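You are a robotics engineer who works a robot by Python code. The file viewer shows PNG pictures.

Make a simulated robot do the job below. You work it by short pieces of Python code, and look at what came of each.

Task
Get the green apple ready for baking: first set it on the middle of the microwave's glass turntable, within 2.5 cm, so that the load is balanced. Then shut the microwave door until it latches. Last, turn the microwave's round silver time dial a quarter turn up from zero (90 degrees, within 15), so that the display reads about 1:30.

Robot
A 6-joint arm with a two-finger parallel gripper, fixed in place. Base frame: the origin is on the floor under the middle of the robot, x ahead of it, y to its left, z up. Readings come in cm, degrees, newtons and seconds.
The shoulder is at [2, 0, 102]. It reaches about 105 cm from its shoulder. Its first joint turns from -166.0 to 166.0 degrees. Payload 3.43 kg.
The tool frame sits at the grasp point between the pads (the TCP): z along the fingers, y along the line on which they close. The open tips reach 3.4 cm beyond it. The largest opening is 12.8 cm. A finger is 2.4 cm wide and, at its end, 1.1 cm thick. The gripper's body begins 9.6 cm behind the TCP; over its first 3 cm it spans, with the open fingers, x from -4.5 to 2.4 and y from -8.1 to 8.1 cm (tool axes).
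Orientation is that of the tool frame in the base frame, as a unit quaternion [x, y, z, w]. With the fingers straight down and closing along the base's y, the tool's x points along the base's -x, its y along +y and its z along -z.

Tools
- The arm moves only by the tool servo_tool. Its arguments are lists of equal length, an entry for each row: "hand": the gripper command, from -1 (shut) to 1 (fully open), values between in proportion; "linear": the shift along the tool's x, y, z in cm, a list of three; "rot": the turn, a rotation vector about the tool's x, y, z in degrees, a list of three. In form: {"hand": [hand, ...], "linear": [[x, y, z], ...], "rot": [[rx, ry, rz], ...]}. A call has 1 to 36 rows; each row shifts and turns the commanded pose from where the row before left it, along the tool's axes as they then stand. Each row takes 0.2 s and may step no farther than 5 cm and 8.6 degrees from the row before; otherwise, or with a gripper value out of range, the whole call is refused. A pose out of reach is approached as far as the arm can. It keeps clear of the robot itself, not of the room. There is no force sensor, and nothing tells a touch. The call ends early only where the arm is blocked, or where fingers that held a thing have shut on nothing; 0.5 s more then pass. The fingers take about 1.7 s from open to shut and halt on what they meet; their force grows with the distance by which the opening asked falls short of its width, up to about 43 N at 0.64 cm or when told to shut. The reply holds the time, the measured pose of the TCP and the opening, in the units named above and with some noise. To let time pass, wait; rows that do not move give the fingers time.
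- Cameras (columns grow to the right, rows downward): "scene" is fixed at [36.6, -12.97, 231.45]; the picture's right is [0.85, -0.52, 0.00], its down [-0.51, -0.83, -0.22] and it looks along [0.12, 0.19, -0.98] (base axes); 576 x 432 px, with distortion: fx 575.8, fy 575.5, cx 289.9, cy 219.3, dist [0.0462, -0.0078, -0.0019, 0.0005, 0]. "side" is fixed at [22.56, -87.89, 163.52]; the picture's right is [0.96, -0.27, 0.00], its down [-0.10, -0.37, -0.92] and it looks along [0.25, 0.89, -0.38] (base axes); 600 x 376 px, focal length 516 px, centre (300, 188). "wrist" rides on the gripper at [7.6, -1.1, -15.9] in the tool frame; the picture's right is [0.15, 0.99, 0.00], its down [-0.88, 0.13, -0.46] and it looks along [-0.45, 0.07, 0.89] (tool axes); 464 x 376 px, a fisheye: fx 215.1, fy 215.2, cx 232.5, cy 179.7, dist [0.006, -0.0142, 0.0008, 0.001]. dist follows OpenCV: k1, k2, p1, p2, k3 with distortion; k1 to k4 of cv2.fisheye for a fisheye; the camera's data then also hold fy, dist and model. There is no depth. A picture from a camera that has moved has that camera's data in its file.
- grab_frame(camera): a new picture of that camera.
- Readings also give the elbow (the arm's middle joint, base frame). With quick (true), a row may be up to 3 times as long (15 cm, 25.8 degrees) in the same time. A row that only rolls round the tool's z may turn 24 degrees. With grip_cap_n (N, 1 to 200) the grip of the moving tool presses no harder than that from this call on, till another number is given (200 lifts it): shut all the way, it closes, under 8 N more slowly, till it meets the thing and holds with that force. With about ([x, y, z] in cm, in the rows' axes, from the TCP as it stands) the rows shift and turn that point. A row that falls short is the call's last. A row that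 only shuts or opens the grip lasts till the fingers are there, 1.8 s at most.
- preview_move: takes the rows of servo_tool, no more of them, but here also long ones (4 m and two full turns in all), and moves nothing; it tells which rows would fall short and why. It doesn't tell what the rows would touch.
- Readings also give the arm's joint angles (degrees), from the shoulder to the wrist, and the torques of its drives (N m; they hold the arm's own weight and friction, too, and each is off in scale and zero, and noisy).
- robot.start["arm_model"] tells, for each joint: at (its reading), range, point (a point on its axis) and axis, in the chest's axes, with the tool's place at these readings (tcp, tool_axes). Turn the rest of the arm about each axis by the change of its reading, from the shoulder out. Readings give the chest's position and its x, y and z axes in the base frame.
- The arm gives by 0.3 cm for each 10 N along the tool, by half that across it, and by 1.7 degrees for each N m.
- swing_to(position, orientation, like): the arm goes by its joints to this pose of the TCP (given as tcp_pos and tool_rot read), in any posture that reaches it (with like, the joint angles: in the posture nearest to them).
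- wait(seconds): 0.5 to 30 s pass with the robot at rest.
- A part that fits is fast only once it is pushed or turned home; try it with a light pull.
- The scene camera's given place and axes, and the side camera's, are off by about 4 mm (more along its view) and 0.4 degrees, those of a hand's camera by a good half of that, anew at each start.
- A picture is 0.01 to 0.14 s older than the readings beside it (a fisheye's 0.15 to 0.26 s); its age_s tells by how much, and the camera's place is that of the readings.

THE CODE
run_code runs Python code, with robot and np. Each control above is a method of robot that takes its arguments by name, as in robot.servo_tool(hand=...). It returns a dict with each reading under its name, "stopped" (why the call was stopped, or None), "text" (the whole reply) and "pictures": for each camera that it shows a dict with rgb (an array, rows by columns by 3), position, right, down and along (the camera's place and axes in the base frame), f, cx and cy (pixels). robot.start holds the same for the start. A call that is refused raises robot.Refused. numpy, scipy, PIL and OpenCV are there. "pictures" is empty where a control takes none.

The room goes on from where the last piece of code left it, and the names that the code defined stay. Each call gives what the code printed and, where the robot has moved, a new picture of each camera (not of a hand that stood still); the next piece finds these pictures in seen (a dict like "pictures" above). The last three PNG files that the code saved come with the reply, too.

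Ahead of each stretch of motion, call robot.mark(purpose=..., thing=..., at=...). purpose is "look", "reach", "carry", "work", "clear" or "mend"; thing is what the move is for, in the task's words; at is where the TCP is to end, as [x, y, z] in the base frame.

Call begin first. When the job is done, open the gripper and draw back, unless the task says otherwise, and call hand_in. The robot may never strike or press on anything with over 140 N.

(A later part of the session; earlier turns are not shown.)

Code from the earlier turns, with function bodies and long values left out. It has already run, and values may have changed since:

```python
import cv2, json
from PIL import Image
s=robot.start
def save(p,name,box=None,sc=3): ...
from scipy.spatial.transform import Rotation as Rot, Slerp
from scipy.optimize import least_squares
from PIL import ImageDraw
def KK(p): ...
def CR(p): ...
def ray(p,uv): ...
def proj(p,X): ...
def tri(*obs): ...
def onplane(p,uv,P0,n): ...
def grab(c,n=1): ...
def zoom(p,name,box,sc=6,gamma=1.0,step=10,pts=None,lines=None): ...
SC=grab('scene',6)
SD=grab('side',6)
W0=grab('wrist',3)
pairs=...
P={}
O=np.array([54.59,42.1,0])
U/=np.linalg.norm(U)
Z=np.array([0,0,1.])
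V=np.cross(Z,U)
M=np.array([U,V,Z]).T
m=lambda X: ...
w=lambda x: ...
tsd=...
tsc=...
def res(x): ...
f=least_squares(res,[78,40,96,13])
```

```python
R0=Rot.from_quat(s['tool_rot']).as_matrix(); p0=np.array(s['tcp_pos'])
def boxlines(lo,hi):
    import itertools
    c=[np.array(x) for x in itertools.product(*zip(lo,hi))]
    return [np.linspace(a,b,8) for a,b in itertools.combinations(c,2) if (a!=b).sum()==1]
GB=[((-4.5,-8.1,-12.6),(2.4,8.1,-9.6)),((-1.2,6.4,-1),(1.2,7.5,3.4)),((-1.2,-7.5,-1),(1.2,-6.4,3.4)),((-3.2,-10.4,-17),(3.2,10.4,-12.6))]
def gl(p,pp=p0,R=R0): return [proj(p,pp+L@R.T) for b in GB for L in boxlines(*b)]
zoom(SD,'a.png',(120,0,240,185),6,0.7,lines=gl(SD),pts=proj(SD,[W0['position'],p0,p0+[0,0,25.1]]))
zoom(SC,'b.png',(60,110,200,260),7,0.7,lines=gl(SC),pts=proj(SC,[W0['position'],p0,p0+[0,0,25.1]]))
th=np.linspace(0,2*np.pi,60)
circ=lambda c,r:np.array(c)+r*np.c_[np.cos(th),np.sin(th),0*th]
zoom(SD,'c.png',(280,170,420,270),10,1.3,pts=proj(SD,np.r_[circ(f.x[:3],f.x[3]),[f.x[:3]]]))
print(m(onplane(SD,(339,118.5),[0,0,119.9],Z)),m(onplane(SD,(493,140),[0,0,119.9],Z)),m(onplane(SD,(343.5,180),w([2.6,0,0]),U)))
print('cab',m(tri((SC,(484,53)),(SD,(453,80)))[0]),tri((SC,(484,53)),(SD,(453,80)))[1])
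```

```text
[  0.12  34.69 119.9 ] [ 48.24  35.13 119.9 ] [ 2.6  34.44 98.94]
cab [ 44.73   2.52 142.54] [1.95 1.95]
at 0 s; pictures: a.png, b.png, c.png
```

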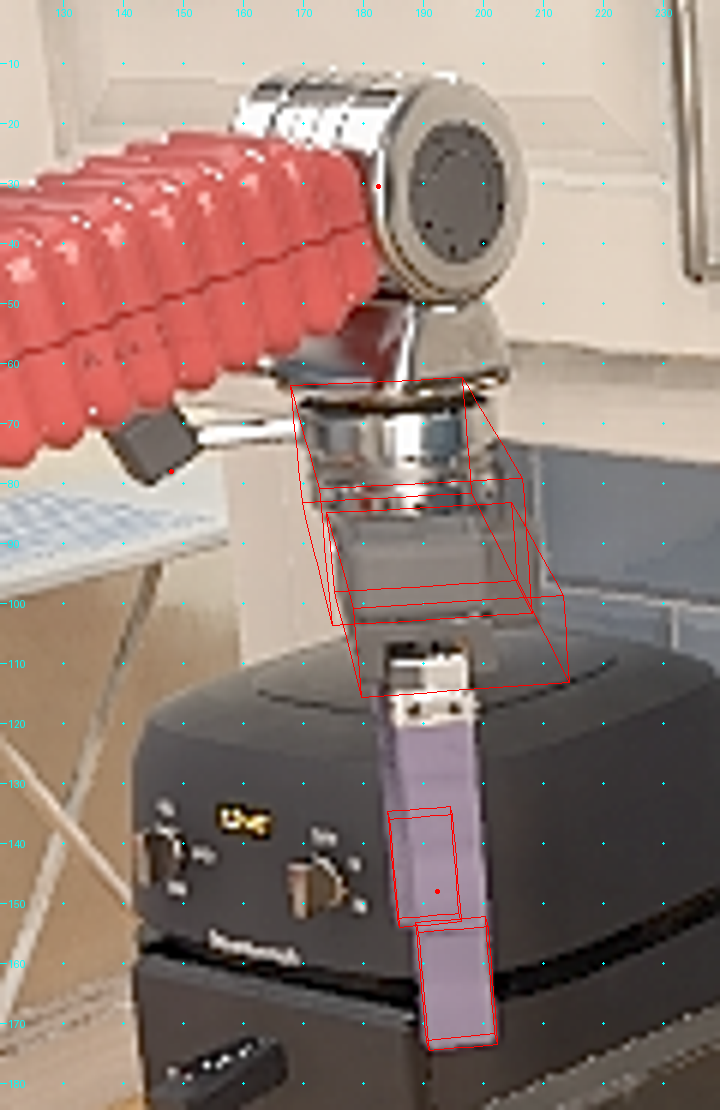

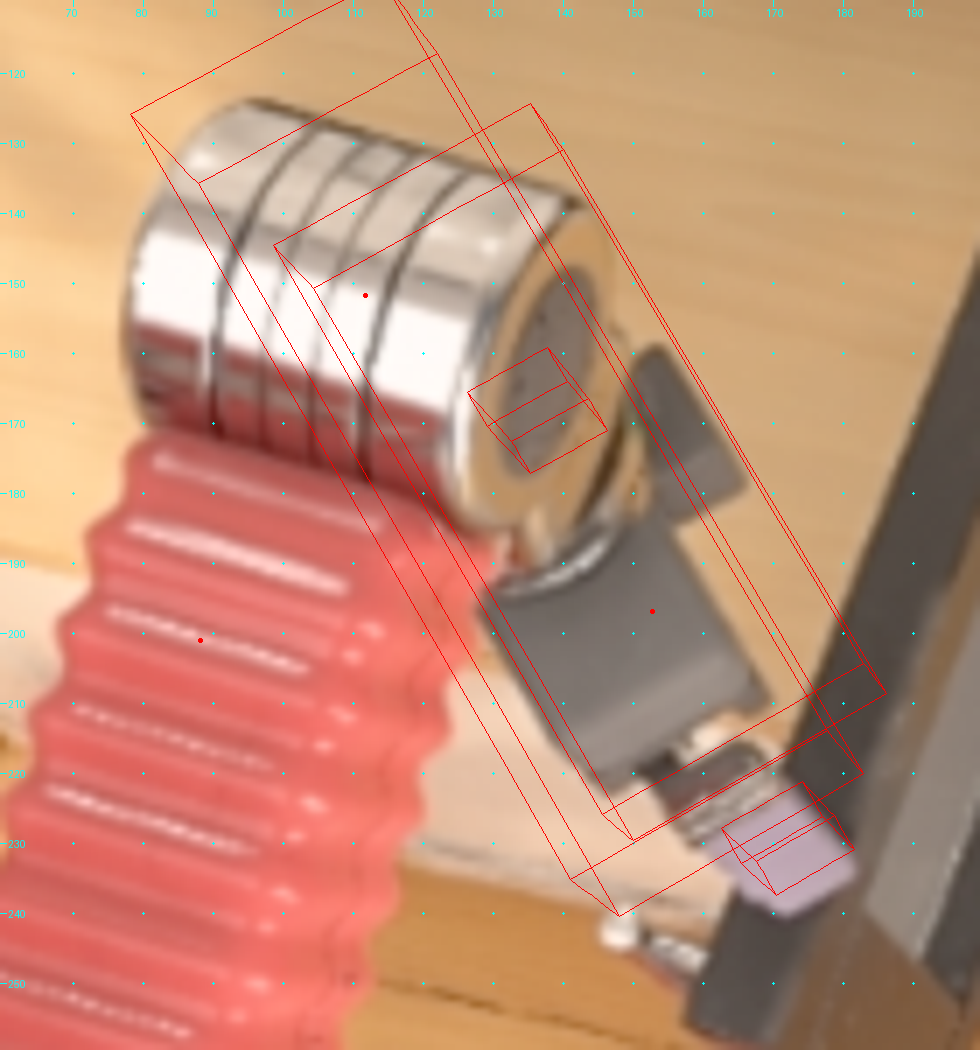

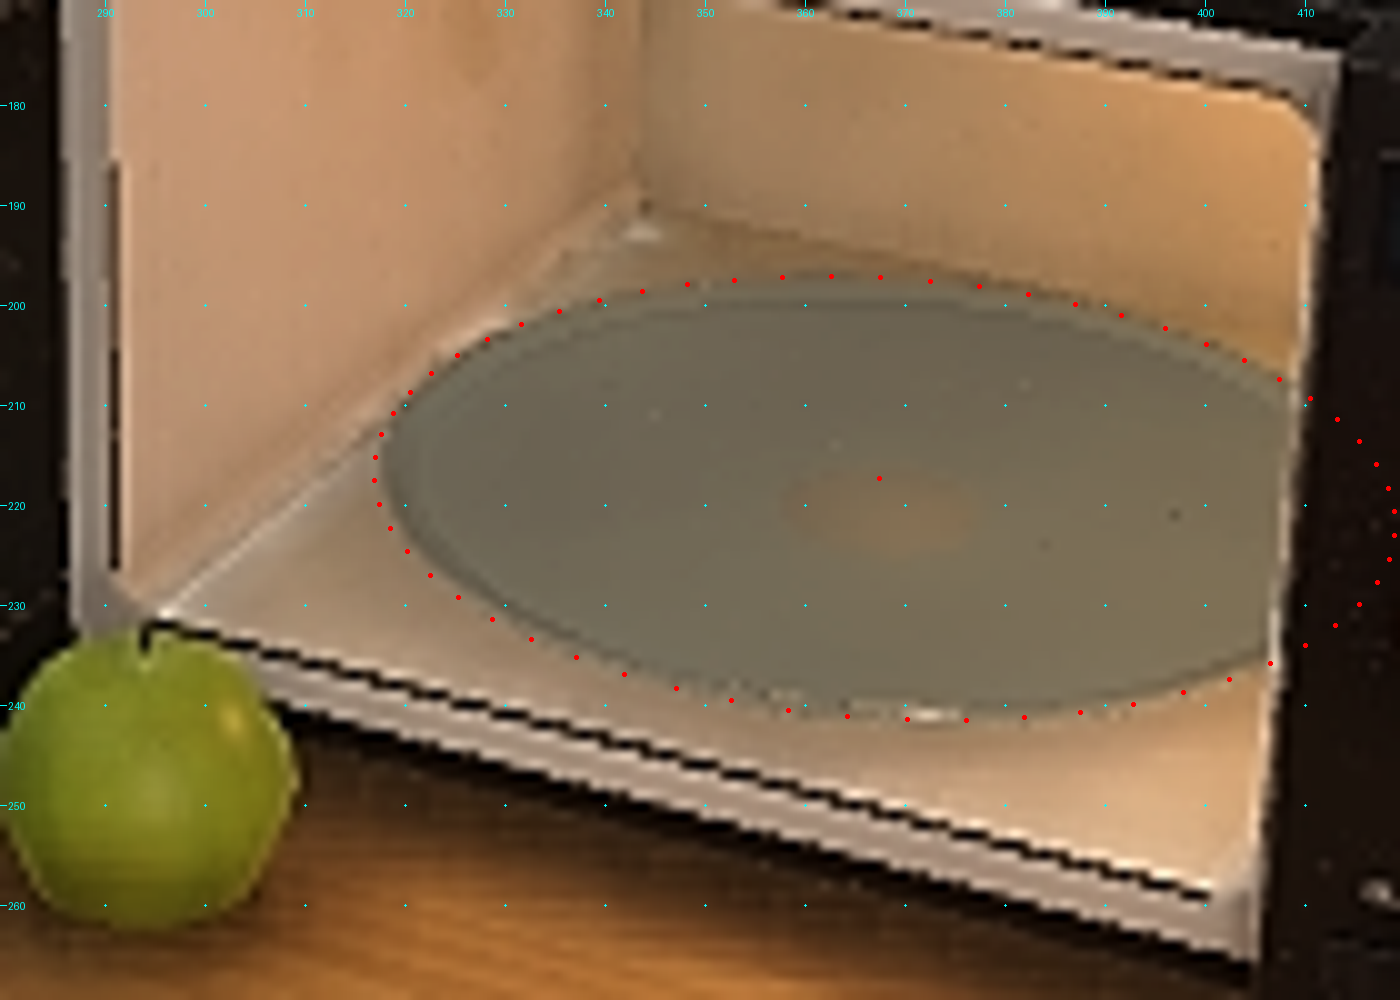

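```python
from scipy.interpolate import CubicSpline, PchipInterpolator
# cabinet underside edge: intersect the two viewing planes
def vplane(p,a,b):
    o,d1=ray(p,a);_,d2=ray(p,b);return o,np.cross(d1,d2)
o1,n1=vplane(SC,(250,4),(466,49))
for uv in [(240,77.5),(400,95),(590,115)]: print('cab edge',m(onplane(SD,uv,o1,n1)))
print('hub',m(onplane(SD,(368,221),w([19.4,0,0]),U)))
am=s['arm_model']; CH=np.array([0,0,101.89]); Q0=np.array(am['at']); AP=np.array(am['point']); AX=np.array(am['axis']); RNG=np.array(am['range'])
def fk(q):
    R=np.eye(3);t=np.zeros(3);pts=[]
    for i in range(7):
        pts.append(R@AP[i]+t+CH)
        if i==2: continue
        Ri=Rot.from_rotvec(AX[i]/np.linalg.norm(AX[i])*np.radians(q[i]-Q0[i])).as_matrix()
        t=R@(AP[i]-Ri@AP[i])+t; R=R@Ri
    return R@np.array(am['tcp'])+t+CH,R@np.array(am['tool_axes']).T,np.array(pts)
IDX=[0,1,3,4,5,6]
def ik(p,R,q0):
    def r(x):
        q=np.zeros(7);q[IDX]=x;pp,RR,_=fk(q)
        return np.r_[pp-p,30*Rot.from_matrix(RR@R.T).as_rotvec()]
    f=least_squares(r,np.array(q0)[IDX],method='lm');q=np.zeros(7);q[IDX]=f.x;return q,np.linalg.norm(f.fun)
def ori(phi,th,roll=0):
    "heading phi (left of straight-in), pitch th below level, camera below at roll 0"
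    a,t=np.radians([phi,th]); z=np.array([-np.sin(a)*np.cos(t),np.cos(a)*np.cos(t),-np.sin(t)]); y=np.array([-np.cos(a),-np.sin(a),0]); x=np.cross(y,z)
    return M@np.array([x,y,z]).T@Rot.from_euler('z',roll,degrees=True).as_matrix()
def bpts(lo,hi,st=1.2):
    g=np.meshgrid(*[np.linspace(a,b,max(2,int(abs(b-a)/st)+1)) for a,b in zip(lo,hi)]);return np.c_[[x.ravel() for x in g]].T
BODY=np.r_[bpts((-2.7,-8.1,-16),(2.5,8.1,-9.6)),bpts((-4.5,-3,-16),(-2.5,3,-11)),bpts((3,-2.6,-18.5),(10,.4,-15.3)),bpts((-3.5,-3.5,-22),(3.5,3.5,-16))]
def hpts(op):
    h=op/2; F=np.r_[bpts((-1.2,h,0),(1.2,h+1.1,3.4),.8),bpts((-1.3,h,-9.6),(1.3,h+1.7,0))]
    return np.r_[F,F*[1,-1,1]],BODY
def dbox(X,lo,hi):
    d=np.maximum(np.array(lo)-X,X-np.array(hi)); return np.linalg.norm(np.maximum(d,0),axis=1)+np.minimum(d.max(1),0)
HG=np.array([-0.3,-3.0,0])
def doorT(X,ang): # m coords -> closed door coords
    return (X-HG)@Rot.from_euler('z',ang,degrees=True).as_matrix().T+HG
ENV={'counter':((-90,-26,0),(150,40,91.2)),'counter2':((43.6,-150,0),(150,40,91.2)),'left':((0,-.5,92),(2.7,35,120)),'right':((36,-.5,92),(48.3,35,120)),'panel':((37.4,-3,92),(48.3,0,120)),
 'top':((0,-.5,117.2),(48,35,120)),'floor':((0,-.5,92),(48,35,95.4)),'plate':((4,1,95),(34.5,31,96.8)),'cab':((-60,8,141),(150,40,220)),'dial':((41,-5.4,105),(45,-3,109)),'fryer':((-62,-14,91),(-28,25,125))}
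def clear(p,R,op,q,ang=94,skip=()):
    F,B=hpts(op); _,_,J=fk(q)
    parts={'fing':(m(p+F@R.T),0),'body':(m(p+B@R.T),0),'wrist':(m(J[5:6]),5.2),'fore':(m(np.r_[np.linspace(J[4],J[5],12),np.linspace(J[3],J[4],6)]),5.5),'upper':(m(np.linspace(J[1],J[3],16)),7.5)}
    out=[]
    for k,(X,r) in parts.items():
        for e,b in ENV.items(): out.append((dbox(X,*b).min()-r,k,e))
        D=doorT(X,ang); out.append((dbox(D,(0.2,-2.9,93),(37.3,-.1,119.9)).min()-r,k,'door')); out.append((dbox(D,(33.7,-7.6,97),(35.3,-2.9,115.5)).min()-r,k,'handle'))
    return [(round(float(a),1),b,c) for a,b,c in sorted(out) if (b,c) not in skip][:3]
print(doorT(np.array([[-2.69,-40.39,0],[-.15,-40.7,0],[2.45,-3.75,0],[-.35,-3.68,0],[-6.6,-37.4,0]]),94))
def bez(C,t):
    C=[np.array(c,float) for c in C]
    while len(C)>1: C=[(1-t)*a+t*b for a,b in zip(C,C[1:])]
    return C[0]
def ease(n,a=.25):
    t=(np.arange(n)+.5)/n; v=np.minimum(1,np.minimum(t,1-t)/a); v=np.sin(v*np.pi/2); return np.cumsum(v)/v.sum()
def slerp(Ra,Rb,t): return Ra@Rot.from_rotvec(Rot.from_matrix(Ra.T@Rb).as_rotvec()*t).as_matrix()
def rows(path,p,R):
    L=[];Ro=[];H=[]
    for pp,RR,op in path:
        L.append((R.T@(pp-p)).round(4).tolist());Ro.append(np.degrees(Rot.from_matrix(R.T@RR).as_rotvec()).round(4).tolist());H.append(float(np.clip(op/6.4-1,-1,1)));p,R=pp,RR
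    return dict(hand=H,linear=L,rot=Ro)
def check(path,p,R,q,ang=94,skip=(),every=1):
    r=rows(path,p,R);print('n',len(path),'max step',np.linalg.norm(r['linear'],axis=1).max().round(2),np.linalg.norm(r['rot'],axis=1).max().round(2))
    for i,(pp,RR,op) in enumerate(path):
        q,e=ik(pp,RR,q)
        if i%every==0 or i==len(path)-1: print(i,m(pp).round(1),q[IDX].round(0),'LIM' if ((q<RNG[:,0])|(q>RNG[:,1])).any() or e>.1 else '',clear(pp,RR,op,q,ang[i] if np.ndim(ang) else ang,skip))
    return q
A=np.array([8.0,-8.1,95.1]); Rg=ori(60,27); zg=M.T@Rg[:,2]
pre=A-11*zg
path1=[]
for t in ease(22):
    path1.append((w(bez([m(p0),[14,-30,129],pre-9*zg+[0,0,6],pre],t)),slerp(R0,Rg,t),12.8+(10-12.8)*min(1,t*1.5)))
q=check(path1,p0,R0,Q0)
pg=[(w(pre+zg*9.5*t),Rg,10) for t in ease(7)]
qg=check(pg,w(pre),Rg,q)
print(robot.preview_move(**rows(path1+pg,p0,R0))['text'])
```

```text
cab edge [-18.4    6.84 135.95]
cab edge [ 29.32   7.41 135.97]
cab edge [ 70.66   7.8  136.18]
hub [19.4  16.16 95.43]
[[37.17 -2.78  0.  ]
 [37.3  -0.22  0.  ]
 [ 0.26 -0.2   0.  ]
 [ 0.38 -3.    0.  ]
 [34.46 -6.89  0.  ]]
n 22 max step 2.74 6.49
0 [ -4.3 -30.7 127.7] [-40. -10.  90.   0.  99.  40.]  [(4.3, 'fing', 'door'), (9.0, 'fing', 'handle'), (17.3, 'body', 'door')]
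1 [ -3.  -30.6 127.7] [-38. -10.  91.   1.  98.  35.]  [(4.2, 'fing', 'door'), (9.4, 'fing', 'handle'), (17.1, 'body', 'door')]
2 [ -1.  -30.4 127.6] [-34. -11.  92.   2.  95.  28.]  [(4.7, 'fing', 'door'), (10.2, 'fing', 'handle'), (16.9, 'body', 'door')]
3 [  1.3 -30.  127.4] [-30. -12.  93.   4.  92.  19.]  [(5.1, 'fing', 'door'), (11.7, 'fing', 'handle'), (16.6, 'body', 'door')]
4 [  3.9 -29.4 126.8] [-24. -12.  94.   7.  88.   9.]  [(4.3, 'fing', 'door'), (13.2, 'fing', 'handle'), (16.1, 'body', 'door')]
5 [  6.3 -28.6 125.9] [-19. -12.  96.  11.  84.  -2.]  [(3.5, 'fing', 'door'), (13.3, 'fing', 'handle'), (15.5, 'body', 'door')]
6 [  8.6 -27.7 124.7] [-14. -11.  97.  16.  81. -13.]  [(2.8, 'fing', 'door'), (13.8, 'fing', 'handle'), (14.7, 'body', 'door')]
7 [ 10.7 -26.7 123.3] [-10.  -9.  99.  20.  78. -23.]  [(2.8, 'fing', 'door'), (13.7, 'body', 'door'), (14.3, 'fing', 'handle')]
8 [ 12.5 -25.6 121.8] [ -6.  -7. 100.  25.  76. -34.]  [(4.1, 'fing', 'door'), (12.8, 'body', 'door'), (15.2, 'fing', 'handle')]
9 [ 14.1 -24.4 120. ] [ -3.  -4. 101.  30.  74. -45.]  [(5.7, 'fing', 'door'), (12.2, 'body', 'door'), (15.9, 'fing', 'handle')]
10 [ 15.5 -23.1 118.2] [ -1.  -1. 101.  35.  73. -55.]  [(7.0, 'fing', 'door'), (12.2, 'body', 'door'), (16.8, 'fing', 'handle')]
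11 [ 16.7 -21.8 116.2] [  1.   3. 101.  40.  73. -65.]  [(8.1, 'fing', 'door'), (12.7, 'body', 'door'), (17.1, 'upper', 'door')]
12 [ 17.6 -20.5 114.1] [  2.   6. 101.  44.  73. -75.]  [(9.0, 'fing', 'door'), (13.7, 'body', 'door'), (16.1, 'upper', 'door')]
13 [ 18.2 -19.2 112. ] [  2.  11. 101.  48.  73. -84.]  [(9.6, 'fing', 'door'), (14.4, 'body', 'door'), (14.9, 'upper', 'door')]
14 [ 18.6 -18.  109.9] [  3.  15. 100.  51.  75. -93.]  [(10.0, 'fing', 'door'), (13.7, 'upper', 'door'), (14.3, 'fing', 'counter')]
15 [ 18.8 -16.8 107.8] [   3.   19.   99.   54.   76. -101.]  [(10.2, 'fing', 'door'), (12.4, 'upper', 'door'), (12.5, 'fing', 'counter')]
16 [ 18.6 -15.7 105.7] [   3.   23.   97.   56.   78. -109.]  [(10.2, 'fing', 'door'), (10.7, 'fing', 'counter'), (11.1, 'upper', 'door')]
17 [ 18.2 -14.7 103.8] [   2.   27.   96.   58.   80. -116.]  [(9.2, 'fing', 'counter'), (9.7, 'fing', 'floor'), (9.9, 'fing', 'door')]
18 [ 17.7 -13.9 102.2] [   2.   30.   94.   59.   82. -121.]  [(7.9, 'fing', 'counter'), (8.2, 'fing', 'floor'), (9.0, 'upper', 'door')]
19 [ 17.1 -13.4 101.1] [   1.   33.   93.   59.   83. -126.]  [(7.0, 'fing', 'counter'), (7.1, 'fing', 'floor'), (8.1, 'fing', 'plate')]
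20 [ 16.6 -13.1 100.3] [   1.   34.   93.   60.   84. -128.]  [(6.5, 'fing', 'counter'), (6.5, 'fing', 'floor'), (7.3, 'body', 'counter')]
21 [ 16.5 -13.  100.1] [   0.   35.   92.   60.   85. -129.]  [(6.3, 'fing', 'counter'), (6.3, 'fing', 'floor'), (6.9, 'body', 'counter')]
n 7 max step 1.63 0.0
0 [ 15.9 -12.7  99.8] [  -0.   35.   93.   60.   84. -129.]  [(5.9, 'fing', 'floor'), (6.0, 'fing', 'counter'), (6.6, 'body', 'counter')]
1 [ 14.7 -12.   99. ] [  -1.   35.   94.   61.   83. -130.]  [(5.1, 'fing', 'floor'), (5.2, 'fing', 'counter'), (5.9, 'body', 'counter')]
2 [ 13.5 -11.2  98.3] [  -3.   35.   95.   62.   81. -130.]  [(4.2, 'fing', 'floor'), (4.5, 'fing', 'counter'), (5.1, 'body', 'counter')]
3 [ 12.2 -10.5  97.6] [  -4.   35.   95.   63.   80. -131.]  [(3.3, 'fing', 'floor'), (3.8, 'fing', 'counter'), (4.2, 'fing', 'door')]
4 [10.9 -9.8 96.8] [  -6.   36.   96.   64.   78. -131.]  [(2.4, 'fing', 'floor'), (2.9, 'fing', 'door'), (3.0, 'fing', 'counter')]
5 [ 9.7 -9.1 96.1] [  -7.   36.   97.   65.   77. -132.]  [(1.5, 'fing', 'floor'), (1.6, 'fing', 'door'), (2.3, 'fing', 'counter')]
6 [ 9.2 -8.8 95.8] [  -8.   36.   97.   65.   77. -132.]  [(1.1, 'fing', 'door'), (1.2, 'fing', 'floor'), (2.0, 'fing', 'counter')]
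every row is in reach
at 0 s; pictures: scene, wrist, side
```

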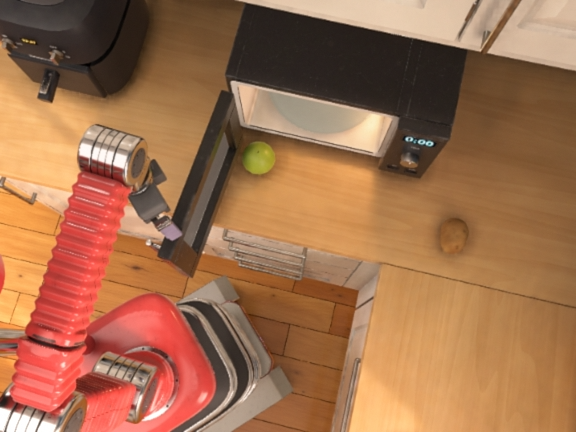

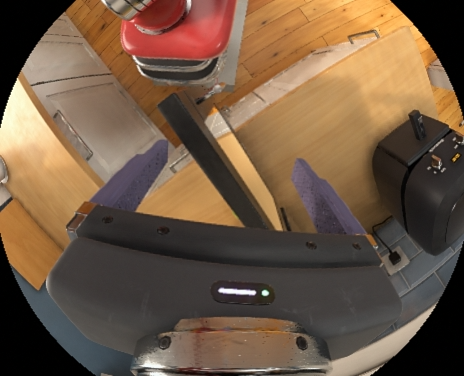

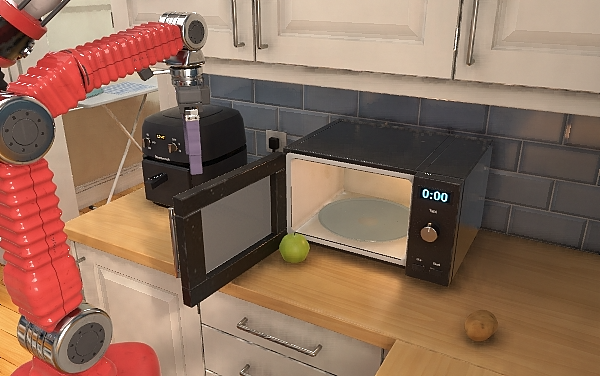

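```python
ENV['cab']=((-60,3,135.5),(150,40,220))
TT=np.array([19.35,16.0,96.1]); hA=3.95
def carry(A,off,n=22,phi1=5,zend=None):
    E=np.array([TT[0],TT[1],zend]); out=[]
    for t in ease(n):
        c=bez([A,A+[3,-2.5,8],[19,-11,103],[19.35,-3,102.7],[19.35,13,103],E],t)
        sm=np.clip((t-.06)/.62,0,1); sm=sm*sm*(3-2*sm)
        R=ori(60+(phi1-60)*sm,27); out.append((w(c)-R@off,R,8))
    return out
pc=carry(A,np.array([0,0,1.5]),zend=101.5)
qq=check(pc,pg[-1][0],Rg,qg)
for p_,R_,_ in pc:
    c=m(p_+R_@[0,0,1.5])[None]; print(c,[(e,round(float(dbox(c,*ENV[e])[0]-4.1),1)) for e in('floor','plate','left')])
```

```text
n 22 max step 2.6 7.36
0 [ 9.3 -8.9 96.1] [  -7.   36.   97.   65.   77. -132.]  [(1.6, 'fing', 'door'), (2.2, 'fing', 'floor'), (2.3, 'fing', 'counter')]
1 [ 9.7 -9.1 96.9] [  -7.   35.   97.   65.   77. -131.]  [(2.0, 'fing', 'door'), (2.7, 'fing', 'floor'), (3.1, 'fing', 'counter')]
2 [10.4 -9.5 98.1] [  -6.   35.   96.   64.   79. -130.]  [(2.7, 'fing', 'door'), (3.3, 'fing', 'floor'), (4.3, 'fing', 'counter')]
3 [11.3 -9.9 99.4] [  -5.   33.   96.   64.   79. -129.]  [(3.7, 'fing', 'door'), (4.0, 'fing', 'floor'), (5.0, 'fing', 'plate')]
4 [ 12.5 -10.1 100.5] [  -4.   32.   97.   65.   78. -127.]  [(4.7, 'fing', 'door'), (4.7, 'fing', 'floor'), (5.6, 'fing', 'plate')]
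5 [ 13.7 -10.1 101.5] [  -3.   30.   99.   67.   75. -126.]  [(5.3, 'fing', 'floor'), (5.7, 'fing', 'door'), (5.9, 'fing', 'plate')]
6 [ 14.8  -9.8 102.1] [  -2.   27.  102.   70.   71. -125.]  [(5.7, 'fing', 'floor'), (6.1, 'fing', 'plate'), (6.6, 'fing', 'door')]
7 [ 15.8  -9.1 102.6] [  -2.   25.  104.   74.   65. -123.]  [(5.8, 'fing', 'floor'), (6.0, 'fing', 'plate'), (7.4, 'fing', 'door')]
8 [ 16.7  -8.1 103. ] [  -3.   23.  107.   79.   59. -123.]  [(5.7, 'fing', 'plate'), (5.7, 'fing', 'floor'), (8.2, 'fing', 'door')]
9 [ 17.4  -6.8 103.2] [  -5.   22.  109.   84.   52. -122.]  [(5.1, 'fing', 'plate'), (5.5, 'fing', 'floor'), (8.8, 'fing', 'door')]
10 [ 18.   -5.  103.3] [  -7.   21.  110.   90.   46. -122.]  [(4.5, 'fing', 'plate'), (5.3, 'fing', 'floor'), (9.5, 'fing', 'counter')]
11 [ 18.4  -3.  103.4] [ -10.   21.  109.   95.   40. -122.]  [(4.0, 'fing', 'plate'), (5.4, 'fing', 'floor'), (9.6, 'fing', 'counter')]
12 [ 18.7  -0.7 103.4] [ -12.   22.  107.   99.   35. -121.]  [(4.0, 'fing', 'plate'), (5.4, 'fing', 'floor'), (9.0, 'body', 'top')]
13 [ 19.    1.8 103.4] [ -14.   25.  104.  100.   32. -120.]  [(3.9, 'fing', 'plate'), (5.3, 'fing', 'floor'), (7.1, 'body', 'top')]
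14 [ 19.2   4.4 103.3] [ -15.   28.   99.   98.   31. -117.]  [(3.9, 'fing', 'plate'), (5.3, 'fing', 'floor'), (5.6, 'body', 'top')]
15 [ 19.4   7.  103.2] [ -16.   30.   95.   96.   30. -114.]  [(3.8, 'fing', 'plate'), (4.5, 'body', 'top'), (5.1, 'upper', 'door')]
16 [ 19.4   9.4 103. ] [ -17.   33.   90.   94.   29. -110.]  [(3.5, 'body', 'top'), (3.6, 'fing', 'plate'), (3.7, 'upper', 'door')]
17 [ 19.5  11.6 102.8] [ -18.   36.   86.   91.   28. -107.]  [(2.3, 'upper', 'door'), (3.1, 'body', 'top'), (3.4, 'fing', 'plate')]
18 [ 19.5  13.1 102.6] [ -18.   38.   82.   89.   27. -105.]  [(1.3, 'upper', 'door'), (3.2, 'body', 'top'), (3.2, 'fing', 'plate')]
19 [ 19.5  14.1 102.4] [ -19.   39.   80.   88.   27. -103.]  [(0.6, 'upper', 'door'), (2.9, 'fore', 'top'), (2.9, 'body', 'top')]
20 [ 19.5  14.5 102.2] [ -19.   40.   79.   88.   27. -103.]  [(0.3, 'upper', 'door'), (2.6, 'fore', 'top'), (2.8, 'fing', 'plate')]
21 [ 19.5  14.7 102.2] [ -19.   40.   79.   88.   27. -102.]  [(0.2, 'upper', 'door'), (2.5, 'fore', 'top'), (2.8, 'wrist', 'top')]
[[ 8.12 -8.2  95.41]] [('floor', 3.6), ('plate', 5.1), ('left', 5.3)]
[[ 8.51 -8.46 96.26]] [('floor', 3.9), ('plate', 5.4), ('left', 5.8)]
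[[ 9.2  -8.83 97.45]] [('floor', 4.5), ('plate', 5.7), ('left', 6.5)]
[[10.19 -9.16 98.72]] [('floor', 5.2), ('plate', 6.2), ('left', 7.4)]
[[11.39 -9.34 99.86]] [('floor', 5.8), ('plate', 6.7), ('left', 8.3)]
[[ 12.65  -9.24 100.78]] [('floor', 6.2), ('plate', 6.9), ('left', 9.1)]
[[ 13.87  -8.82 101.45]] [('floor', 6.2), ('plate', 6.8), ('left', 9.8)]
[[ 15.    -8.07 101.94]] [('floor', 5.9), ('plate', 6.3), ('left', 10.3)]
[[ 16.    -6.97 102.28]] [('floor', 5.3), ('plate', 5.6), ('left', 10.7)]
[[ 16.86  -5.52 102.5 ]] [('floor', 4.6), ('plate', 4.6), ('left', 10.9)]
[[ 17.58  -3.75 102.63]] [('floor', 3.8), ('plate', 3.4), ('left', 11.1)]
[[ 18.15  -1.69 102.69]] [('floor', 3.3), ('plate', 2.4), ('left', 11.4)]
[[ 18.59   0.62 102.71]] [('floor', 3.2), ('plate', 1.8), ('left', 11.8)]
[[ 18.9    3.11 102.68]] [('floor', 3.2), ('plate', 1.8), ('left', 12.1)]
[[ 19.11   5.7  102.61]] [('floor', 3.1), ('plate', 1.7), ('left', 12.3)]
[[ 19.24   8.29 102.5 ]] [('floor', 3.0), ('plate', 1.6), ('left', 12.4)]
[[ 19.31  10.76 102.35]] [('floor', 2.8), ('plate', 1.4), ('left', 12.5)]
[[ 19.34  12.9  102.15]] [('floor', 2.7), ('plate', 1.3), ('left', 12.5)]
[[ 19.35  14.46 101.93]] [('floor', 2.4), ('plate', 1.0), ('left', 12.5)]
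[[ 19.35  15.42 101.72]] [('floor', 2.2), ('plate', 0.8), ('left', 12.5)]
[[ 19.35  15.87 101.56]] [('floor', 2.1), ('plate', 0.7), ('left', 12.5)]
[[ 19.35  16.   101.5 ]] [('floor', 2.0), ('plate', 0.6), ('left', 12.6)]
at 0 s; pictures: none, as the robot has not moved
```

```python
def clear(p,R,op,q,ang=94,skip=()):
    F,B=hpts(op); _,_,J=fk(q); ua=(J[2]-J[1])/np.linalg.norm(J[2]-J[1])
    parts={'fing':(m(p+F@R.T),0),'body':(m(p+B@R.T),0),'wrist':(m(J[5:6]),5.2),'fore':(m(np.r_[np.linspace(J[4],J[5],12),np.linspace(J[3],J[4],6)]),5.0),
      'upper':(m(np.linspace(J[1],J[1]+36*ua,16)),6),'should':(m(np.linspace(J[1],J[1]+12*ua,6)),8.5)}
    out=[]
    for k,(X,r) in parts.items():
        for e,b in ENV.items(): out.append((dbox(X,*b).min()-r,k,e))
        D=doorT(X,ang); out.append((dbox(D,(0.2,-2.9,93),(37.3,-.1,119.9)).min()-r,k,'door')); out.append((dbox(D,(33.7,-7.6,97),(35.3,-2.9,115.5)).min()-r,k,'handle'))
    return [(round(float(a),1),b,c) for a,b,c in sorted(out) if (b,c) not in skip][:3]
print(clear(*pc[-1],qq))
TH=26
Rg=ori(60,TH); zg=M.T@Rg[:,2]; pre=A-9.5*zg
path1=[(w(bez([m(p0),[15,-30,131],pre-10*zg+[0,0,4],pre],t)),slerp(R0,Rg,t),12.8+(10-12.8)*min(1,t*1.5)) for t in ease(20)]
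check(path1,p0,R0,Q0,every=2)
cur=dict(p=p0,R=R0,r=s)
def run(path,**kw):
    r=robot.servo_tool(**rows(path,cur['p'],cur['R']),**kw)
    pm=np.array(r['tcp_pos']);Rm=Rot.from_quat(r['tool_rot']).as_matrix()
    cur.update(p=path[-1][0],R=path[-1][1],r=r,pm=pm,Rm=Rm,q=np.array(r['joint angles']))
    print(r['text']);print('stopped',r['stopped'],'m',m(pm),'err(m axes)',(pm-cur['p'])@M,np.degrees(Rot.from_matrix(cur['R'].T@Rm).as_rotvec()))
    return r
robot.mark(purpose='reach',thing='green apple',at=w(A-1.5*zg).round(1).tolist())
r=run(path1)
```

```text
[(2.8, 'wrist', 'top'), (2.8, 'fing', 'plate'), (2.8, 'body', 'top')]
n 20 max step 3.06 7.16
0 [ -4.1 -30.7 127.7] [-40. -10.  90.   0.  99.  39.]  [(4.3, 'fing', 'door'), (9.1, 'fing', 'handle'), (17.3, 'body', 'door')]
2 [ -0.2 -30.3 127.9] [-33. -11.  91.   2.  95.  26.]  [(5.4, 'fing', 'door'), (11.0, 'fing', 'handle'), (17.2, 'body', 'door')]
4 [  5.5 -29.  126.9] [-21. -12.  94.   9.  87.   3.]  [(4.5, 'fing', 'door'), (13.6, 'fing', 'handle'), (16.4, 'body', 'door')]
6 [ 10.4 -27.  124.1] [-10.  -9.  98.  19.  79. -21.]  [(3.1, 'fing', 'door'), (14.5, 'body', 'door'), (14.5, 'fing', 'handle')]
8 [ 14.2 -24.4 120.1] [ -3.  -4. 101.  31.  74. -44.]  [(5.7, 'fing', 'door'), (12.4, 'body', 'door'), (16.1, 'fing', 'handle')]
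10 [ 16.8 -21.5 115.4] [  1.   3. 102.  41.  72. -67.]  [(8.2, 'fing', 'door'), (12.7, 'body', 'door'), (17.6, 'fing', 'top')]
12 [ 18.1 -18.6 110.4] [  2.  12. 102.  50.  73. -88.]  [(9.5, 'fing', 'door'), (14.3, 'body', 'door'), (14.6, 'fing', 'counter')]
14 [ 18.2 -15.8 105.6] [   2.   22.   99.   56.   76. -107.]  [(9.6, 'fing', 'door'), (10.4, 'fing', 'counter'), (11.9, 'fing', 'floor')]
16 [ 17.  -13.6 101.6] [   1.   30.   96.   60.   80. -121.]  [(7.2, 'fing', 'counter'), (7.6, 'fing', 'floor'), (8.5, 'fing', 'plate')]
18 [ 15.6 -12.5  99.5] [  -0.   35.   94.   61.   84. -129.]  [(5.7, 'fing', 'counter'), (5.7, 'fing', 'floor'), (6.1, 'body', 'counter')]
19 [ 15.4 -12.4  99.3] [  -1.   35.   93.   61.   84. -130.]  [(5.5, 'fing', 'floor'), (5.5, 'fing', 'counter'), (5.8, 'body', 'counter')]
time: 5.2
tcp_pos: [56.47, 22.4, 99.56]
tool_rot: [0.669, -0.52, -0.421, -0.323]
gripper_width: 9.89
joint angles: [-0.5, 35.1, 0.0, 93.1, 61.2, 84.4, -129.6]
joint torques: [-0.38, -25.56, -0.31, -9.4, 0.8, 0.85, 0.1]
elbow: [28.19, 0.23, 132.07]
joints allow a turn about the tool's z of: [300.0, -40.0]
chest position: [0.03, 0.01, 101.89]
chest axes: [[1.0, 0.0002, -0.0005], [-0.0002, 1.0, 0.0], [0.0005, 0.0, 1.0]]
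stopped None m [ 15.38 -12.45  99.56] err(m axes) [-0.02 -0.08  0.3 ] [-0.18 -0.11  0.28]
at 5 s; pictures: scene, wrist, side
```

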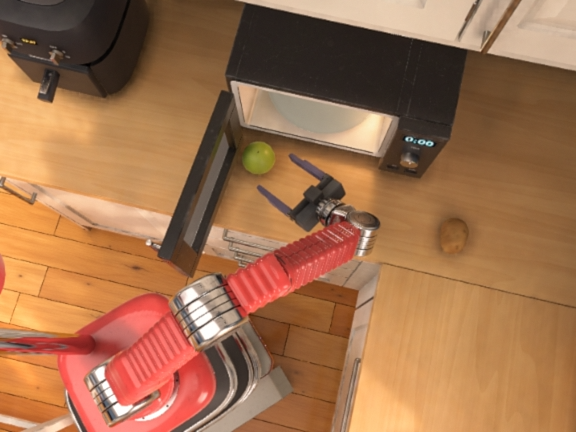

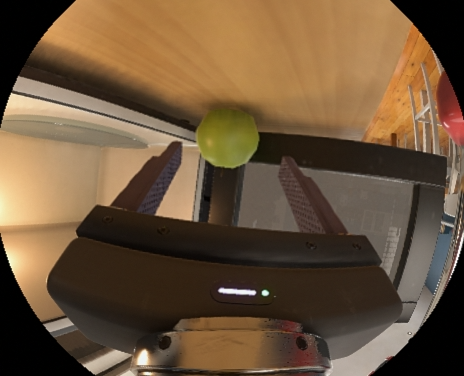

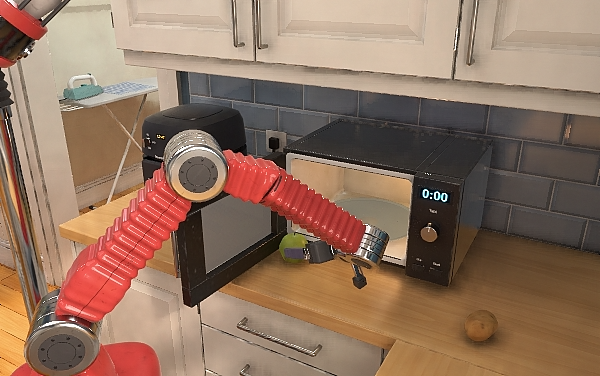

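```python
W1=grab('wrist',4);S1=grab('scene',4);D1=grab('side',4)
rr=[robot.grab_frame(camera='wrist') for i in range(4)]
print([ (x.get('tcp_pos'),x.get('gripper_width')) for x in rr])
def greenfit(p,lo=33,hi=60,smin=110):
    hsv=cv2.cvtColor(p['rgb'],cv2.COLOR_RGB2HSV); mk=((hsv[...,0]>=lo)&(hsv[...,0]<=hi)&(hsv[...,1]>smin)&(hsv[...,2]>35)).astype(np.uint8)
    mk=cv2.morphologyEx(mk,cv2.MORPH_OPEN,np.ones((3,3)))
    c=max(cv2.findContours(mk,cv2.RETR_EXTERNAL,cv2.CHAIN_APPROX_NONE)[0],key=cv2.contourArea)[:,0]
    D=np.array([ray(p,uv)[1] for uv in c]); n=np.linalg.lstsq(D,np.ones(len(D)),rcond=None)[0]
    return c,n/np.linalg.norm(n),np.arccos(1/np.linalg.norm(n))+.5/p['f']
obs=[]
for p in (W1,SC,SD):
    c,d,a=greenfit(p,27); uv=proj(p,p['position']+d*30)[0]; obs.append((p,uv)); print(uv,proj(p,w(A)),'r',np.sin(a)*np.linalg.norm(w(A)-p['position']))
X,e=tri(*obs);print(m(X),e,'in tool',(X-cur['pm'])@cur['Rm'])
o,d=ray(*obs[0]);Xw=o+d*((X-o)@d);print('wrist ray',m(Xw),(Xw-cur['pm'])@cur['Rm'])
def fl(p,op,pp=None,R=None):
    pp=cur['pm'] if pp is None else pp;R=cur['Rm'] if R is None else R;h=op/2
    return [proj(p,pp+L@R.T) for b in [((-1.2,h,0),(1.2,h+1.1,3.4)),((-1.2,-h-1.1,0),(1.2,-h,3.4))] for L in boxlines(*b)]
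zoom(W1,'a.png',(130,80,340,220),6,.7,pts=greenfit(W1,27)[0][::4],lines=fl(W1,9.9))
zoom(S1,'b.png',(215,115,345,235),9,.8,lines=fl(S1,9.9)+fl(S1,9.9,w(A-1.5*zg)))
zoom(D1,'c.png',(265,215,395,300),9,.8,lines=fl(D1,9.9))
```

```text
[(None, None), (None, None), (None, None), (None, None)]
[229.75 143.1 ] [[233.29 139.23]] r 3.096275122491875
[256.83 157.98] [[258.63 157.12]] r 3.594802163279573
[293.3  247.34] [[293.75 247.35]] r 3.722262360714498
[ 7.89 -8.14 95.35] [0.54 0.42 0.23] in tool [ 0.01 -0.02  9.61]
wrist ray [ 8.07 -7.71 95.62] [-0.26 -0.48  9.54]
at 5 s; pictures: a.png, b.png, c.png
```

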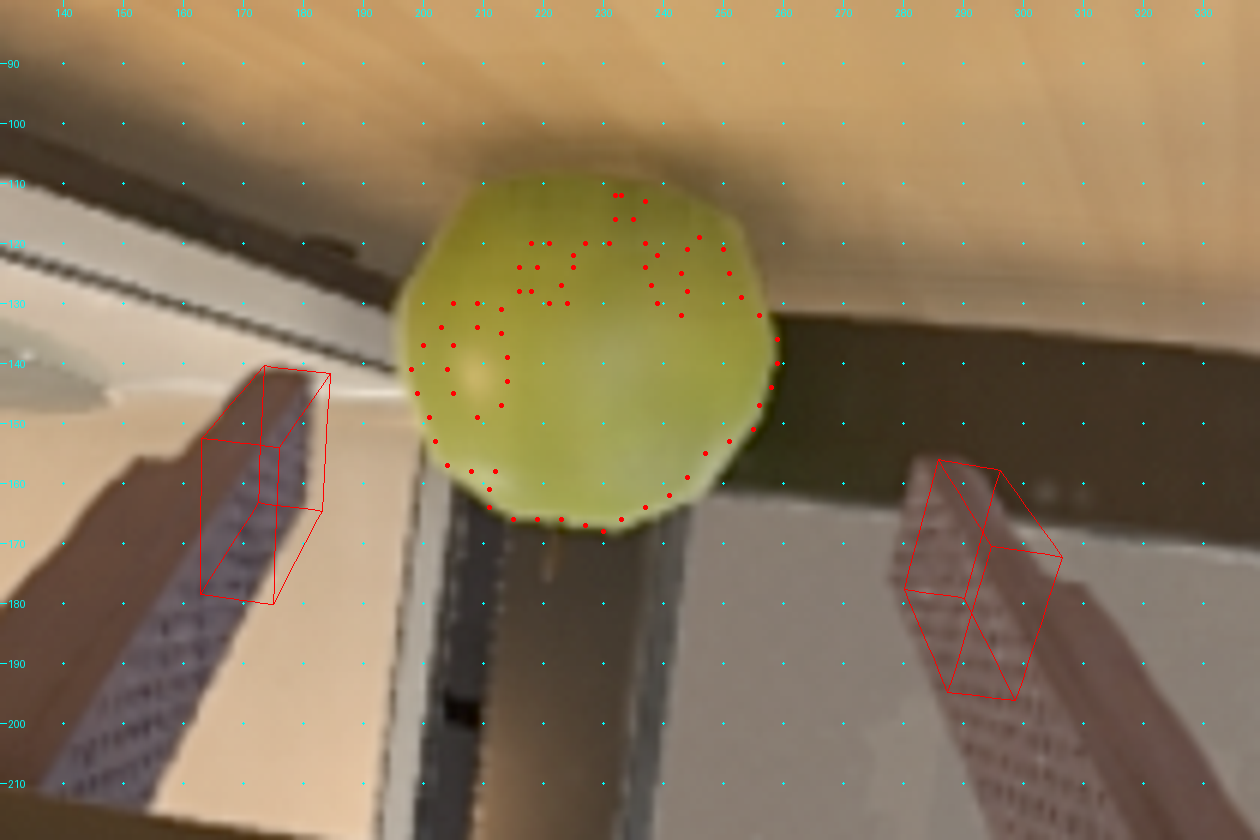

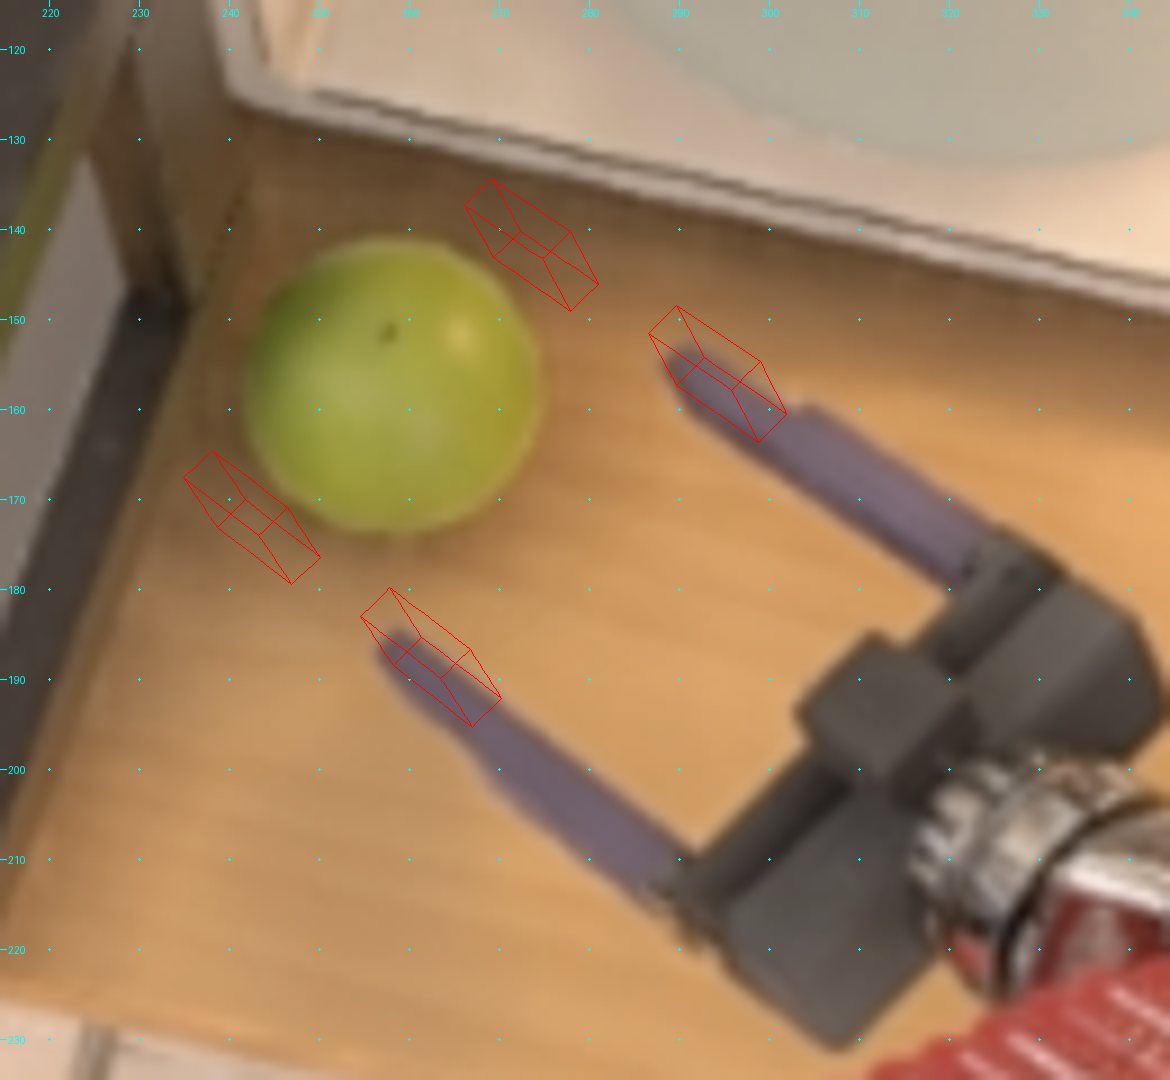

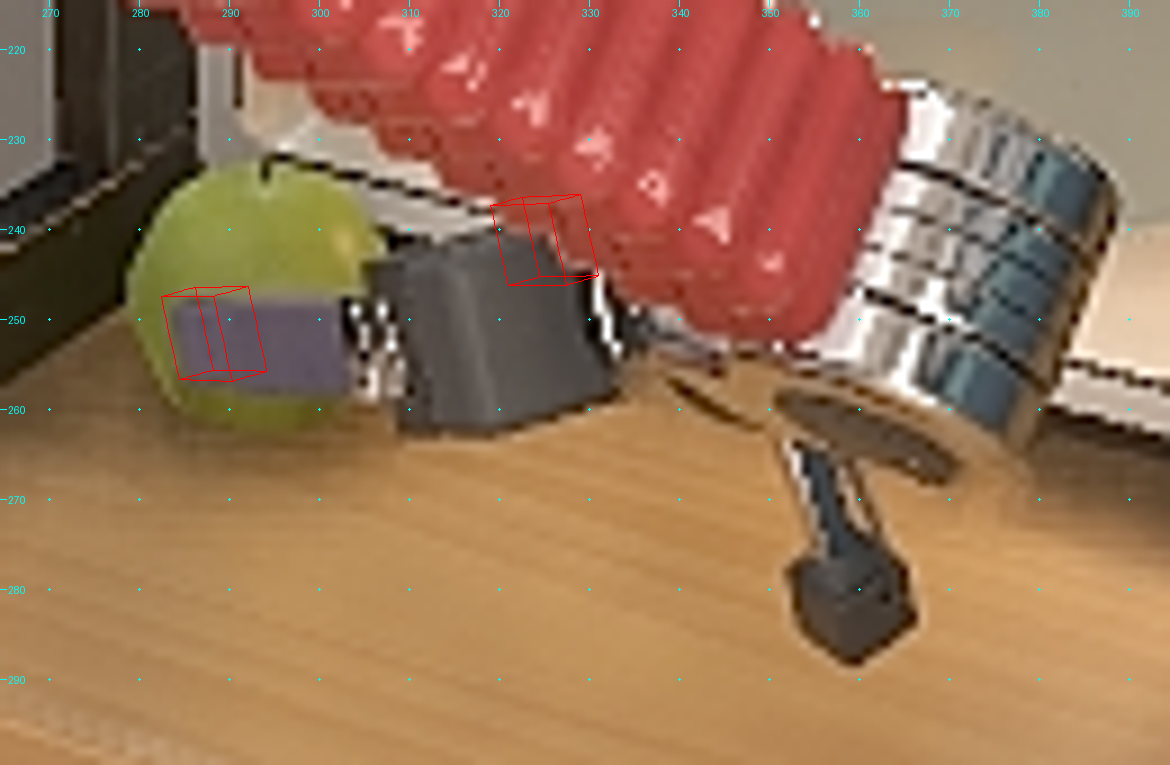

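```python
def cor(p,name):
    p=dict(p)
    if name=='scene': p['cx']+=.3;p['cy']+=3.0
    if name=='side': p['cy']+=.5
    if name=='wrist': p['cx']-=1.2;p['position']=p['position']+.2*p['right']
    return p
SCc,SDc,W1c,W0c=cor(SC,'scene'),cor(SD,'side'),cor(W1,'wrist'),cor(W0,'wrist')
for k,(a,b) in pairs.items():
    X,e=tri((SCc,a),(SDc,b)); print(k,m(X),m(X)-m(P[k]),e)
Xa,e=tri((SCc,(258,157.3)),(SDc,(294,247.5)),(W1c,(227,137.5)));print(m(Xa),e,(Xa-cur['pm'])@cur['Rm'])
print('stem',*(lambda X,e:(m(X),e))(*tri((SCc,(257.8,151.5)),(SDc,(294,232)),(W1c,(221,176)))))
for obs in (((SCc,(157,256)),(SDc,(172.5,196.5)),(W0c,(173.5,92))),((SCc,(169.5,260.5)),(SDc,(180.5,200)),(W0c,(156.5,105))),((SCc,(192,277.5)),(SDc,(191,307)),(W1c,(446,156.5)))):
    X,e=tri(*obs);print(m(X),e)
print('apple size',[np.linalg.norm(ray(W1c,a)[1]-ray(W1c,b)[1])*np.linalg.norm(Xa-W1c['position']) for a,b in(((195,133),(259,140)),((229,108),(224,167.5)))])
def res(x):
    return [np.hypot(*(onplane(p,uv,[0,0,x[2]],Z)[:2]-x[:2]))-x[3] for p,L in((SDc,tsd),(SCc,tsc)) for uv in L]
f=least_squares(res,[78,40,96,13]); print(f.x,m(f.x[:3]))
zoom(W1,'a.png',(0,60,210,200),6,1,pts=proj(W1c,circ(f.x[:3],f.x[3])))
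```

```text
bodyTL [ -0.31   0.65 119.59] [-0.32  0.64 -0.09] [0.07 0.07]
bodyTR [ 48.11   0.7  120.01] [-0.15  0.7  -0.14] [0.21 0.21]
panelTR [ 48.05  -1.98 119.61] [-0.15  0.69 -0.15] [0.06 0.06]
panelTL [ 37.25  -2.15 119.66] [-0.2   0.68 -0.14] [0.06 0.06]
panelBR [48.15 -1.96 92.52] [-0.18  0.89 -0.42] [0.1 0.1]
panelBL [37.38 -2.33 92.84] [-0.24  0.88 -0.4 ] [0.04 0.04]
apple [ 7.61 -7.3  94.71] [-0.38  0.8  -0.33] [0. 0.]
stem [ 7.78 -7.49 99.58] [-0.36  0.77 -0.29] [0.03 0.03]
dial [ 42.84  -4.58 106.82] [-0.19  0.77 -0.26] [0.05 0.05]
colon [ 41.79  -2.71 115.89] [-0.18  0.71 -0.18] [0.08 0.08]
frameTL [  0.87   0.1  118.8 ] [-0.32  0.65 -0.1 ] [0.01 0.01]
potato [ 58.77 -14.85  93.29] [-0.11  0.83 -0.46] [0.09 0.09]
cornerL [ 43.41 -25.21  90.66] [-0.2   0.78 -0.49] [0.13 0.13]
[ 7.59 -7.34 94.78] [0.04 0.06 0.03] [ 0.24 -0.56 10.46]
stem [ 7.83 -7.48 99.67] [0.03 0.11 0.14]
[ -3.32 -39.66 119.54] [0.28 0.14 0.22]
[ -0.76 -39.91 119.37] [0.31 0.19 0.24]
[ -0.81 -39.84  92.42] [0.3  0.11 0.26]
apple size [np.float64(8.140576313345496), np.float64(7.596574470216277)]
[79.9  40.44 96.37 15.09] [18.91 16.91 96.37]
at 5 s; pictures: a.png
```

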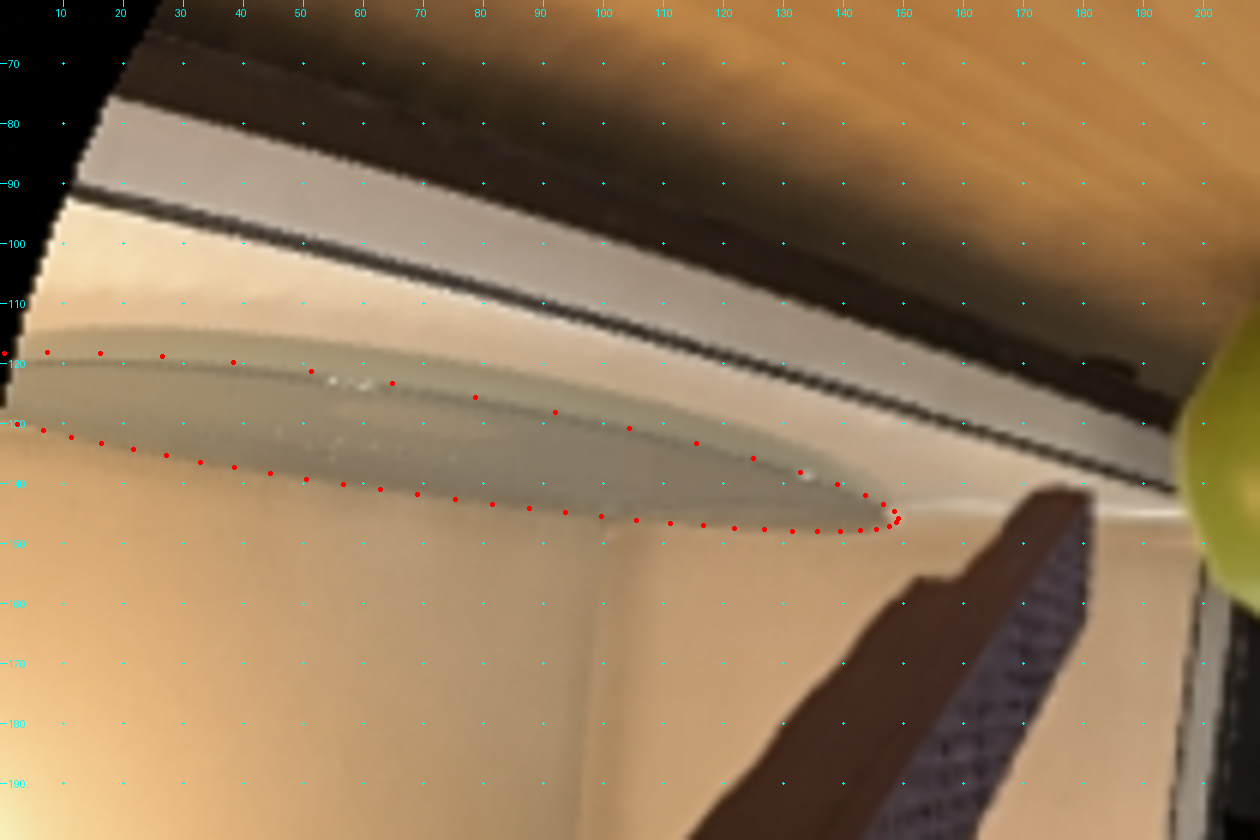

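```python
O=O+(-.3)*U+.75*V
ENV={k:(np.array(a)-[0,0,.25],np.array(b)-[0,0,.25]) for k,(a,b) in ENV.items()}
A=m(Xa); TT=np.array([19.25,16.1,95.8]); print(A)
cur['p']=cur['pm'].copy()
g=A-1.1*zg+[0,0,.05]; a0=m(cur['p'])
pg=[(w(bez([a0,g-6*zg,g-3*zg,g],t)),Rg,10) for t in ease(8)]
check(pg,cur['p'],cur['R'],cur['q'],every=3)
robot.mark(purpose='reach',thing='green apple',at=w(g).round(1).tolist())
r=run(pg+[(w(g),Rg,0)],grip_cap_n=22)
```

```text
[ 7.89 -8.09 94.78]
n 8 max step 1.45 0.0
0 [ 15.3 -12.9  99.3] [  -1.   35.   93.   62.   84. -130.]  [(5.8, 'fing', 'counter'), (6.0, 'fing', 'floor'), (6.1, 'body', 'counter')]
3 [ 12.2 -10.7  97.3] [  -5.   36.   95.   64.   80. -131.]  [(3.4, 'fing', 'floor'), (3.8, 'fing', 'counter'), (4.1, 'body', 'counter')]
6 [ 9.1 -8.8 95.5] [  -8.   37.   96.   67.   77. -132.]  [(1.0, 'fing', 'door'), (1.2, 'fing', 'floor'), (2.0, 'fing', 'counter')]
7 [ 8.7 -8.6 95.3] [  -8.   38.   96.   67.   76. -132.]  [(0.6, 'fing', 'door'), (1.0, 'fing', 'floor'), (1.8, 'fing', 'counter')]
time: 8.5
tcp_pos: [54.93, 30.6, 95.13]
tool_rot: [0.671, -0.521, -0.417, -0.323]
gripper_width: 8.29
joint angles: [-8.5, 37.4, 0.0, 96.1, 66.5, 76.3, -132.0]
joint torques: [-0.01, -27.13, -0.46, -10.12, 1.14, 1.05, 0.09]
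elbow: [29.13, 4.0, 131.01]
joints allow a turn about the tool's z of: [300.0, -40.0]
chest position: [0.03, 0.02, 101.89]
chest axes: [[1.0, 0.0001, -0.0005], [-0.0001, 1.0, -0.0001], [0.0005, 0.0001, 1.0]]
stopped None m [ 8.75 -8.56 95.13] err(m axes) [ 0.01  0.03 -0.18] [0.04 0.33 0.08]
at 9 s; pictures: scene, wrist, side
```

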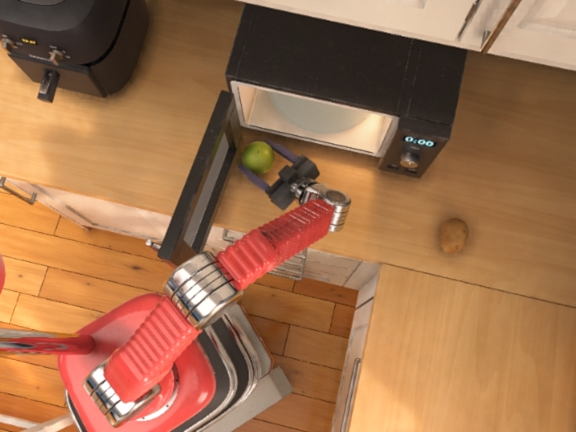

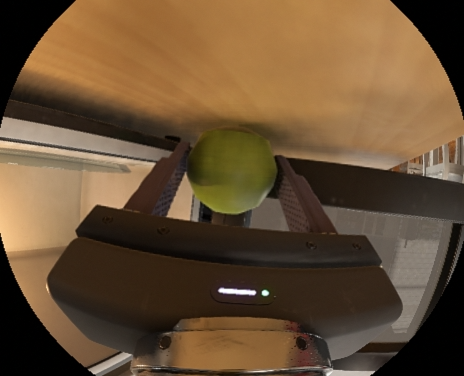

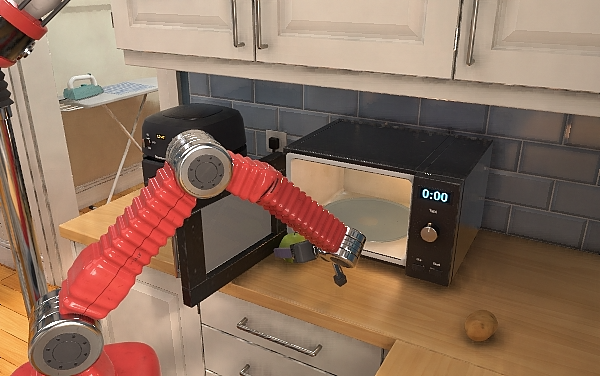

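```python
W2=cor(grab('wrist',4),'wrist');S2=cor(grab('scene',4),'scene')
zoom(W2,'a.png',(140,100,330,240),6,.7,pts=proj(W2,w(A)),lines=fl(W2,8.3))
zoom(S2,'b.png',(215,115,345,235),7,.8,lines=fl(S2,8.3))
off=cur['Rm'].T@(w(A)-cur['pm']);print(off)
print('hub',m(onplane(SDc,(368,221),w([19.25,0,0]),U)), m(tri((SDc,(368,221)),(W1c,(70,129)))[0]))
print('plate far inner edge', m(onplane(SDc,(365,199.5),[0,0,95.8],Z)), np.linalg.norm(m(onplane(SDc,(365,199.5),[0,0,95.8],Z))-TT))
print('counter', m(tri((SCc,(381,263)),(SDc,(396,339.5)))[0]))
```

```text
[-0.12  0.03  1.04]
hub [19.25 16.54 95.01] [18.9  16.43 95.04]
plate far inner edge [12.83 29.22 95.8 ] 14.607461393784813
counter [ 43.71 -25.96  90.66]
at 9 s; pictures: a.png, b.png
```

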